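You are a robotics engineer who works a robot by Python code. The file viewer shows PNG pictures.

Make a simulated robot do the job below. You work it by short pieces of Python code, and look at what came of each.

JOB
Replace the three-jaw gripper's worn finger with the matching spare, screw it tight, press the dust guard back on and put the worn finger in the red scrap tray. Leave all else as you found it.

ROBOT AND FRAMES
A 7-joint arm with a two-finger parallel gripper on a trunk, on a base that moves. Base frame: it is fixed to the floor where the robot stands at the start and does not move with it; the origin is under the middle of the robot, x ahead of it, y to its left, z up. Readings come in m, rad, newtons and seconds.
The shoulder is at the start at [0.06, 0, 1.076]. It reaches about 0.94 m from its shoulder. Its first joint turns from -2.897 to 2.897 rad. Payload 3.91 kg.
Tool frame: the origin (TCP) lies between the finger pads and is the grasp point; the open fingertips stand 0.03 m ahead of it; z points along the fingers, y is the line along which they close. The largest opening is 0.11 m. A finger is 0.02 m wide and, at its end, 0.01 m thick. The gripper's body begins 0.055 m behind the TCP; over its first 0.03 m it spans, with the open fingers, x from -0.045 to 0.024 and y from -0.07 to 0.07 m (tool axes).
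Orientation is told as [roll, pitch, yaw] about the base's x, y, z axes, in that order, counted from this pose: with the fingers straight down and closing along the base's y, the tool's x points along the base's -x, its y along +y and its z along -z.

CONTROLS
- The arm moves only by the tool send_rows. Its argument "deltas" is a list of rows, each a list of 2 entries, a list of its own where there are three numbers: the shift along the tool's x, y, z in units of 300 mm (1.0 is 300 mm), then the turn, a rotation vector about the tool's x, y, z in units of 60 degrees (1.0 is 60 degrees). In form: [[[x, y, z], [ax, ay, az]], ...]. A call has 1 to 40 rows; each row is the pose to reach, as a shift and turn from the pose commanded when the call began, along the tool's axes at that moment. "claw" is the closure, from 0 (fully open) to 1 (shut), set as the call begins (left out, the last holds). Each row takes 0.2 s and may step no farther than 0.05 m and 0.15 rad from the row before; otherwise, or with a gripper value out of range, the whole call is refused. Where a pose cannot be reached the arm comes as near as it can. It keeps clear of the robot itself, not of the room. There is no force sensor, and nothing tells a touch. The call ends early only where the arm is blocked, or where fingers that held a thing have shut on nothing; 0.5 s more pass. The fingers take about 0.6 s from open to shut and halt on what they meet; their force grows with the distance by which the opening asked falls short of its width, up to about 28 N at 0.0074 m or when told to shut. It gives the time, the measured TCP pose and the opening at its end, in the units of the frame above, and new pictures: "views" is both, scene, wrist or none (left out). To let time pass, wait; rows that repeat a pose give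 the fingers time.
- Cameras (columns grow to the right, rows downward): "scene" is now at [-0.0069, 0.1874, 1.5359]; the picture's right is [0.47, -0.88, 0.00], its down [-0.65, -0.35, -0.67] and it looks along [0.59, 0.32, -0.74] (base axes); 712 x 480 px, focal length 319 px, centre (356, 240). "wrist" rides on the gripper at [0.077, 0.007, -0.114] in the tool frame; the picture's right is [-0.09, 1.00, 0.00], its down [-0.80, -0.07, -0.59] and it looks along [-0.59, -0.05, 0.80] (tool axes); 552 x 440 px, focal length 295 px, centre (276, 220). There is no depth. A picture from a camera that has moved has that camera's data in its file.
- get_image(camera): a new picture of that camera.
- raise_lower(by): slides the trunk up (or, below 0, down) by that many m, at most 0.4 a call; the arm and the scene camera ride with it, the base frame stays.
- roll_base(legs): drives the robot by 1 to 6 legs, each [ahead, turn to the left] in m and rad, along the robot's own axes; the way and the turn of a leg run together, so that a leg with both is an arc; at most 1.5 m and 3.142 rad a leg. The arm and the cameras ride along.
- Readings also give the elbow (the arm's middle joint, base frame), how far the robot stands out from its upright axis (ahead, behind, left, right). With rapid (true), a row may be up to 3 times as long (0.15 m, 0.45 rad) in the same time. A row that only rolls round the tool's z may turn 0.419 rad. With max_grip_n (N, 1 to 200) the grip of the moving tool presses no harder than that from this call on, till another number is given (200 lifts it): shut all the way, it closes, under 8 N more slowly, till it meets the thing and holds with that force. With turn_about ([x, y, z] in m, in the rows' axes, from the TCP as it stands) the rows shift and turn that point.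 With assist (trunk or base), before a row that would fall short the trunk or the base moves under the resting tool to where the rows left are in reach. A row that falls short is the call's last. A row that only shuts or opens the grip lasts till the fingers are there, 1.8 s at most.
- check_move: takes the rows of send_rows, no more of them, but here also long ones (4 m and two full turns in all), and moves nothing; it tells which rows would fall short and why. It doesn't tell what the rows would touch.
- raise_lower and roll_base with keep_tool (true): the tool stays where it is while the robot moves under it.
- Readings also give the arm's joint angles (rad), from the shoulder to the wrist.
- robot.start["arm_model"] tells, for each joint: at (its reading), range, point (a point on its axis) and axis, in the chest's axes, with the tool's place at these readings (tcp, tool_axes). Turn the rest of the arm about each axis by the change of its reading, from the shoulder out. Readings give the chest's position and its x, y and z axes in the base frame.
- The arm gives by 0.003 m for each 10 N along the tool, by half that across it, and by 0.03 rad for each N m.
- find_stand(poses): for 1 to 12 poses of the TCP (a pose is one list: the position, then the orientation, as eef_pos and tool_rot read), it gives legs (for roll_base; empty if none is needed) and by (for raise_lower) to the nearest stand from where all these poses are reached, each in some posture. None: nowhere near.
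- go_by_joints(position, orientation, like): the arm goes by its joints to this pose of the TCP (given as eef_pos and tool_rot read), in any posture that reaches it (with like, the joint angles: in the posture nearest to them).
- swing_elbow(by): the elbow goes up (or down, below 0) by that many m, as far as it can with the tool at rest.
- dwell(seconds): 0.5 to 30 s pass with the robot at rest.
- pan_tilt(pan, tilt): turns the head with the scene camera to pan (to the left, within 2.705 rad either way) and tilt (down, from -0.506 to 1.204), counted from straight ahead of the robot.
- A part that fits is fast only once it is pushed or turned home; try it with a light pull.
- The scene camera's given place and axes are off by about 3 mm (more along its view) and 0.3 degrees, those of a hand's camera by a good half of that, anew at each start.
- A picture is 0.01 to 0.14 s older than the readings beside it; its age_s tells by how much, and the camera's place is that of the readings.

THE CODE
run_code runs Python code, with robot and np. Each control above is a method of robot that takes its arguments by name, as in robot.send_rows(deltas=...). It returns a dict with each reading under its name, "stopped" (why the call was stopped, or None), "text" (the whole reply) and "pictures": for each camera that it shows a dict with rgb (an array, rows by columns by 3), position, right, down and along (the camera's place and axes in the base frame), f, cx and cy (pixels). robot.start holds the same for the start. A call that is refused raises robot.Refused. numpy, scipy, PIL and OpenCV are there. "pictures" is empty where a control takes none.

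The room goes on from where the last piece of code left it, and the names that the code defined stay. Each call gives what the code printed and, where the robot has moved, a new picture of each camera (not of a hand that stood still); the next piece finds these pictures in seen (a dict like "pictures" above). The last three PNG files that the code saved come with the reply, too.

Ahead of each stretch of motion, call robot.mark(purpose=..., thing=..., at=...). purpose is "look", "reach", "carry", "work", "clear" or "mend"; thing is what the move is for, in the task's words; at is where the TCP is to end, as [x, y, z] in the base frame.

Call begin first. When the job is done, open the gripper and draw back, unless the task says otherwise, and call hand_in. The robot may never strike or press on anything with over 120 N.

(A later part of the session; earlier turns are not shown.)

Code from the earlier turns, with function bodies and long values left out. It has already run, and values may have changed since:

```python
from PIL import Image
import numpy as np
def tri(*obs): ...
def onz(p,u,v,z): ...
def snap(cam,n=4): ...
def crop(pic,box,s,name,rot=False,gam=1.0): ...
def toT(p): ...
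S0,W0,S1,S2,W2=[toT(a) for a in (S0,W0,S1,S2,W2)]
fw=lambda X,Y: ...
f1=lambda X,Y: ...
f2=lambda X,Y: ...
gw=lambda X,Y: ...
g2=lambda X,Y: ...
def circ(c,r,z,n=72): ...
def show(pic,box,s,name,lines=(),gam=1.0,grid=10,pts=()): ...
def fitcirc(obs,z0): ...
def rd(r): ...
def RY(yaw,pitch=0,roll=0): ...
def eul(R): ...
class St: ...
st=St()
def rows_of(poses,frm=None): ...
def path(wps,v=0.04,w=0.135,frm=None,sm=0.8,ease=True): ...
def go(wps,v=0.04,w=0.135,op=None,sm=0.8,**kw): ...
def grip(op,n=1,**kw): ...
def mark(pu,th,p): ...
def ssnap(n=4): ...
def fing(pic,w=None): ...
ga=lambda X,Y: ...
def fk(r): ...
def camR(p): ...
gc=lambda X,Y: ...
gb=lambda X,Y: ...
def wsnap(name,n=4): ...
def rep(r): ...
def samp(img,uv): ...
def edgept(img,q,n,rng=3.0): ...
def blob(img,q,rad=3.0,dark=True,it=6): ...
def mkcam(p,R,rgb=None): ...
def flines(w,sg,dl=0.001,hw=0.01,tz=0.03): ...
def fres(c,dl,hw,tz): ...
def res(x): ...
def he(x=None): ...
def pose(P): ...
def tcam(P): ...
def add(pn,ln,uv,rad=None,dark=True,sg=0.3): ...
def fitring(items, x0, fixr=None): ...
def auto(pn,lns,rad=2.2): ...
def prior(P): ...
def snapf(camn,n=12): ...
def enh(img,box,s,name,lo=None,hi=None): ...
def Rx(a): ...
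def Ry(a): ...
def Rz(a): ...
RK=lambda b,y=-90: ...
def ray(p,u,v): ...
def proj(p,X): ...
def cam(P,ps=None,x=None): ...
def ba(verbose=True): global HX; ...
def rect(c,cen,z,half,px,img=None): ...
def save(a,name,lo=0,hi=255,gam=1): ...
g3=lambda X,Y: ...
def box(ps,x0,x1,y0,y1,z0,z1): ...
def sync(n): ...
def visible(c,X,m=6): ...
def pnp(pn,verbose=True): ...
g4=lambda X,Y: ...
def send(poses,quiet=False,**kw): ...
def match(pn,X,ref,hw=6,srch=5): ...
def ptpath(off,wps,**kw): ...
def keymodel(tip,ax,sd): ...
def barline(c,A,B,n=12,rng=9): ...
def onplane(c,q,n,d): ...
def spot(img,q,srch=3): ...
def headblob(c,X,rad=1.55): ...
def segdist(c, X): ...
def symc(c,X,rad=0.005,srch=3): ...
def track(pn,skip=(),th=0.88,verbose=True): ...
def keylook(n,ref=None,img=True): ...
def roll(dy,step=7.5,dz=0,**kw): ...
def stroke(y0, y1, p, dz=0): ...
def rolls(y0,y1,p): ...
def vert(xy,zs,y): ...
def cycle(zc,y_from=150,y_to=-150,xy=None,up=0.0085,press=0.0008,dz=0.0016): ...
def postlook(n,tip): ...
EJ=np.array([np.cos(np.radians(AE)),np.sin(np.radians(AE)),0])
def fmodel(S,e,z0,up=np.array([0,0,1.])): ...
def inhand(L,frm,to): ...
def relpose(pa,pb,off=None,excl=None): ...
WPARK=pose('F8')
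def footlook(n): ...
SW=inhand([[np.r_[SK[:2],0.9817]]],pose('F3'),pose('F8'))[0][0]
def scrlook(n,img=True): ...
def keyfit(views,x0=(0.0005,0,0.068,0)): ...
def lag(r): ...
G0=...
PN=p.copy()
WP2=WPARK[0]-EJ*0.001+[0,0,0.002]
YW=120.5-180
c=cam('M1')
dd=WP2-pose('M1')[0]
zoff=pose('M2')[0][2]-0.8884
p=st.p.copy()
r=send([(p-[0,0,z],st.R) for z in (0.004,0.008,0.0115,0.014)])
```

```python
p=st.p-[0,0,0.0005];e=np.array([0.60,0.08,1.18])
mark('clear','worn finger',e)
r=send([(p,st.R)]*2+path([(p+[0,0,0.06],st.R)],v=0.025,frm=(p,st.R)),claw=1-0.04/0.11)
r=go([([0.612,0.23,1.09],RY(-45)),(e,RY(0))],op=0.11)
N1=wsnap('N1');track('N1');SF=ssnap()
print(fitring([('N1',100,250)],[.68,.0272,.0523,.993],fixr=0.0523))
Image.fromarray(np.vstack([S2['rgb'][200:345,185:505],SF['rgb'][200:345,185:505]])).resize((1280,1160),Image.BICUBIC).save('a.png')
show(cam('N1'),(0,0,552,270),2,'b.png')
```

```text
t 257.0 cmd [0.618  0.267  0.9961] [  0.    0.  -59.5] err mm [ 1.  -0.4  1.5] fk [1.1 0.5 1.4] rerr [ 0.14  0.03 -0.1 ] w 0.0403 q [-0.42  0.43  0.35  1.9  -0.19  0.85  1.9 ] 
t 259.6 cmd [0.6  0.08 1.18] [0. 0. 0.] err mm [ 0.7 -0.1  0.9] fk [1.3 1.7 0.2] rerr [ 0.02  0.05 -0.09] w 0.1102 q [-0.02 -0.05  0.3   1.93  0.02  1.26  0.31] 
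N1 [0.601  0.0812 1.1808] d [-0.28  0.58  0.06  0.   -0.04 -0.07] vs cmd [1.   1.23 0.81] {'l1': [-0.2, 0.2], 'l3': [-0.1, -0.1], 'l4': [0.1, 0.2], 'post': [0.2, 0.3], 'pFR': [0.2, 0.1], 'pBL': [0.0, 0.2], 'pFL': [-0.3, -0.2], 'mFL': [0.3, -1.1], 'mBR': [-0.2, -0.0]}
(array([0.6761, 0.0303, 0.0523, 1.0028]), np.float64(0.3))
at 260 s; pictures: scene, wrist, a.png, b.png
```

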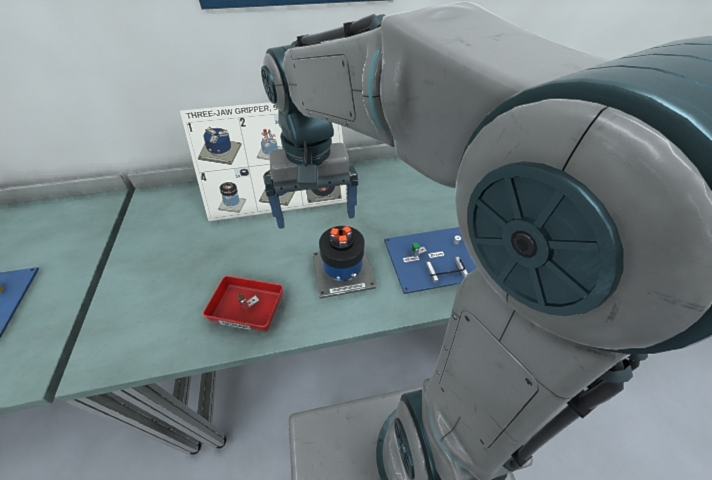

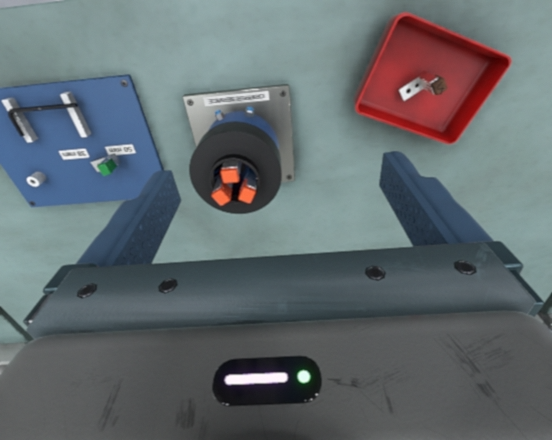

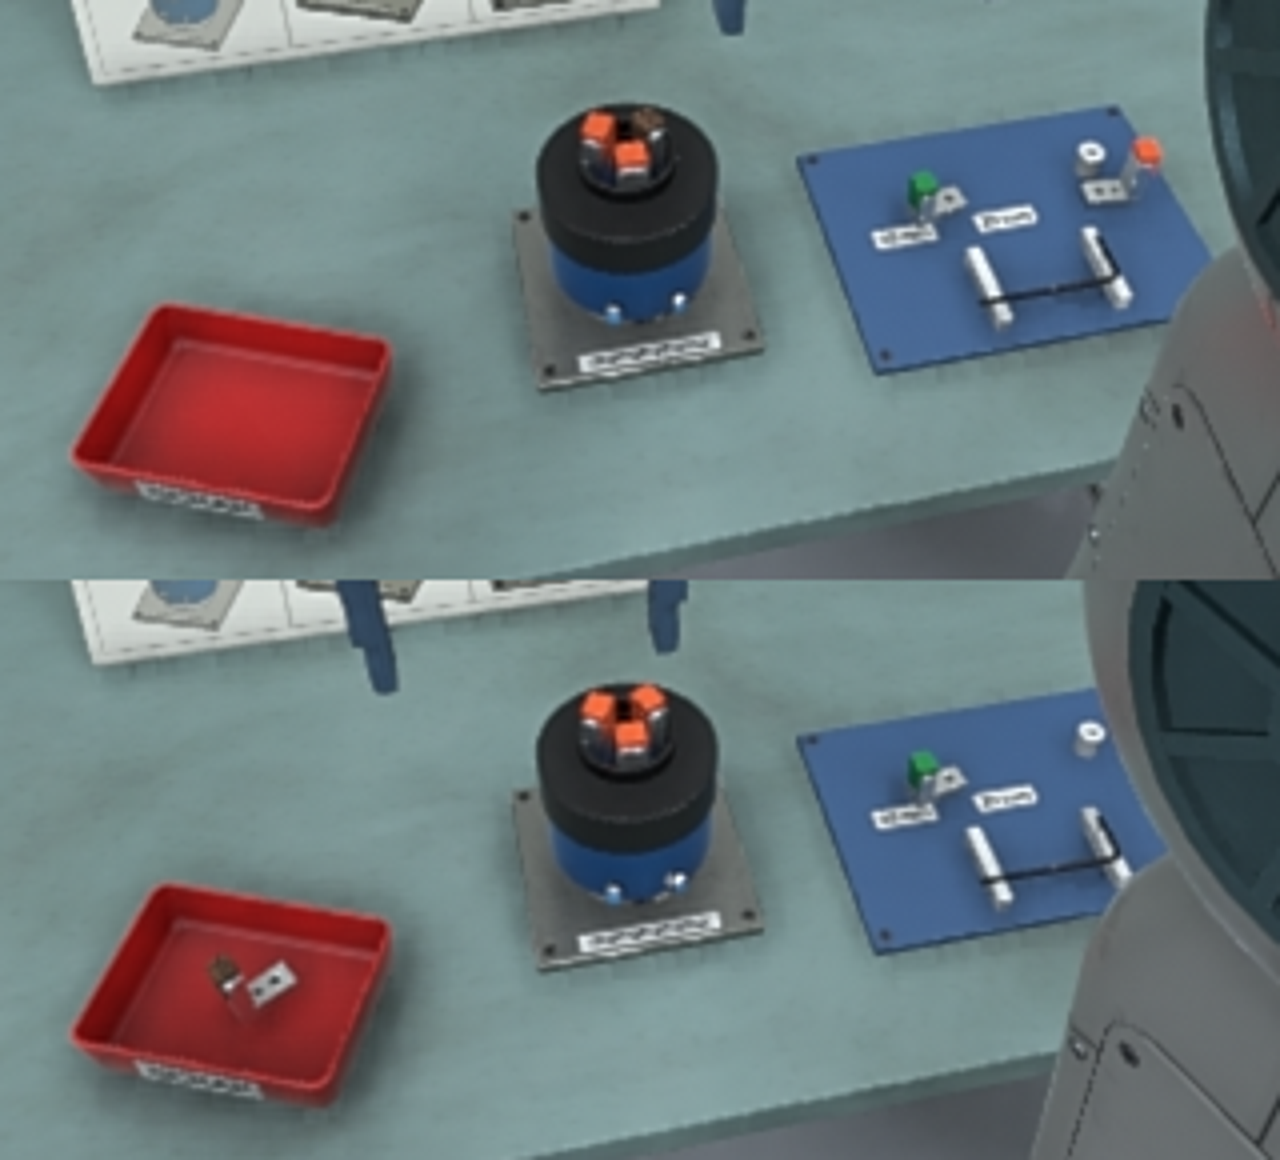

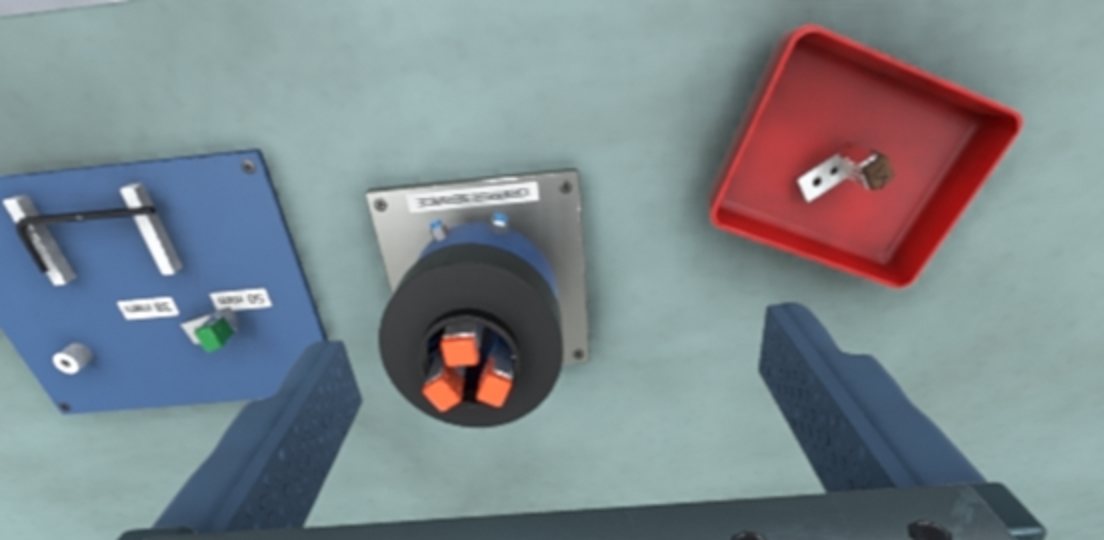

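```python
print(fitring([('N1',-120,60)],[.68,.0272,.0523,.993],fixr=0.0523))
show(cam('N1'),(175,100,295,225),8,'a.png',gam=.6,lines=[circ(G0,.0523,G0[3]),circ(G0,.0523,G0[3]-.03)])
```

```text
(array([0.6796, 0.0274, 0.0523, 0.9935]), np.float64(0.06))
at 260 s; pictures: a.png
```

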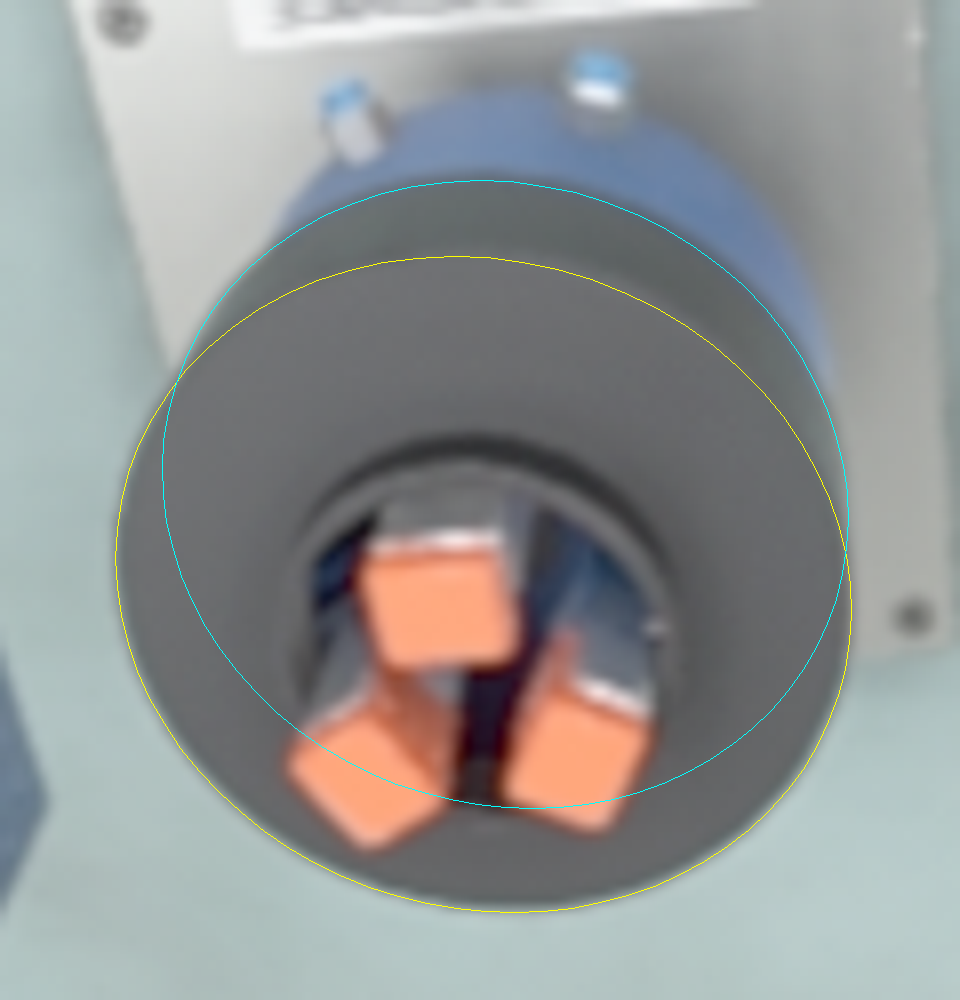

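Request:
hand_in()

```text
Handed in.
```

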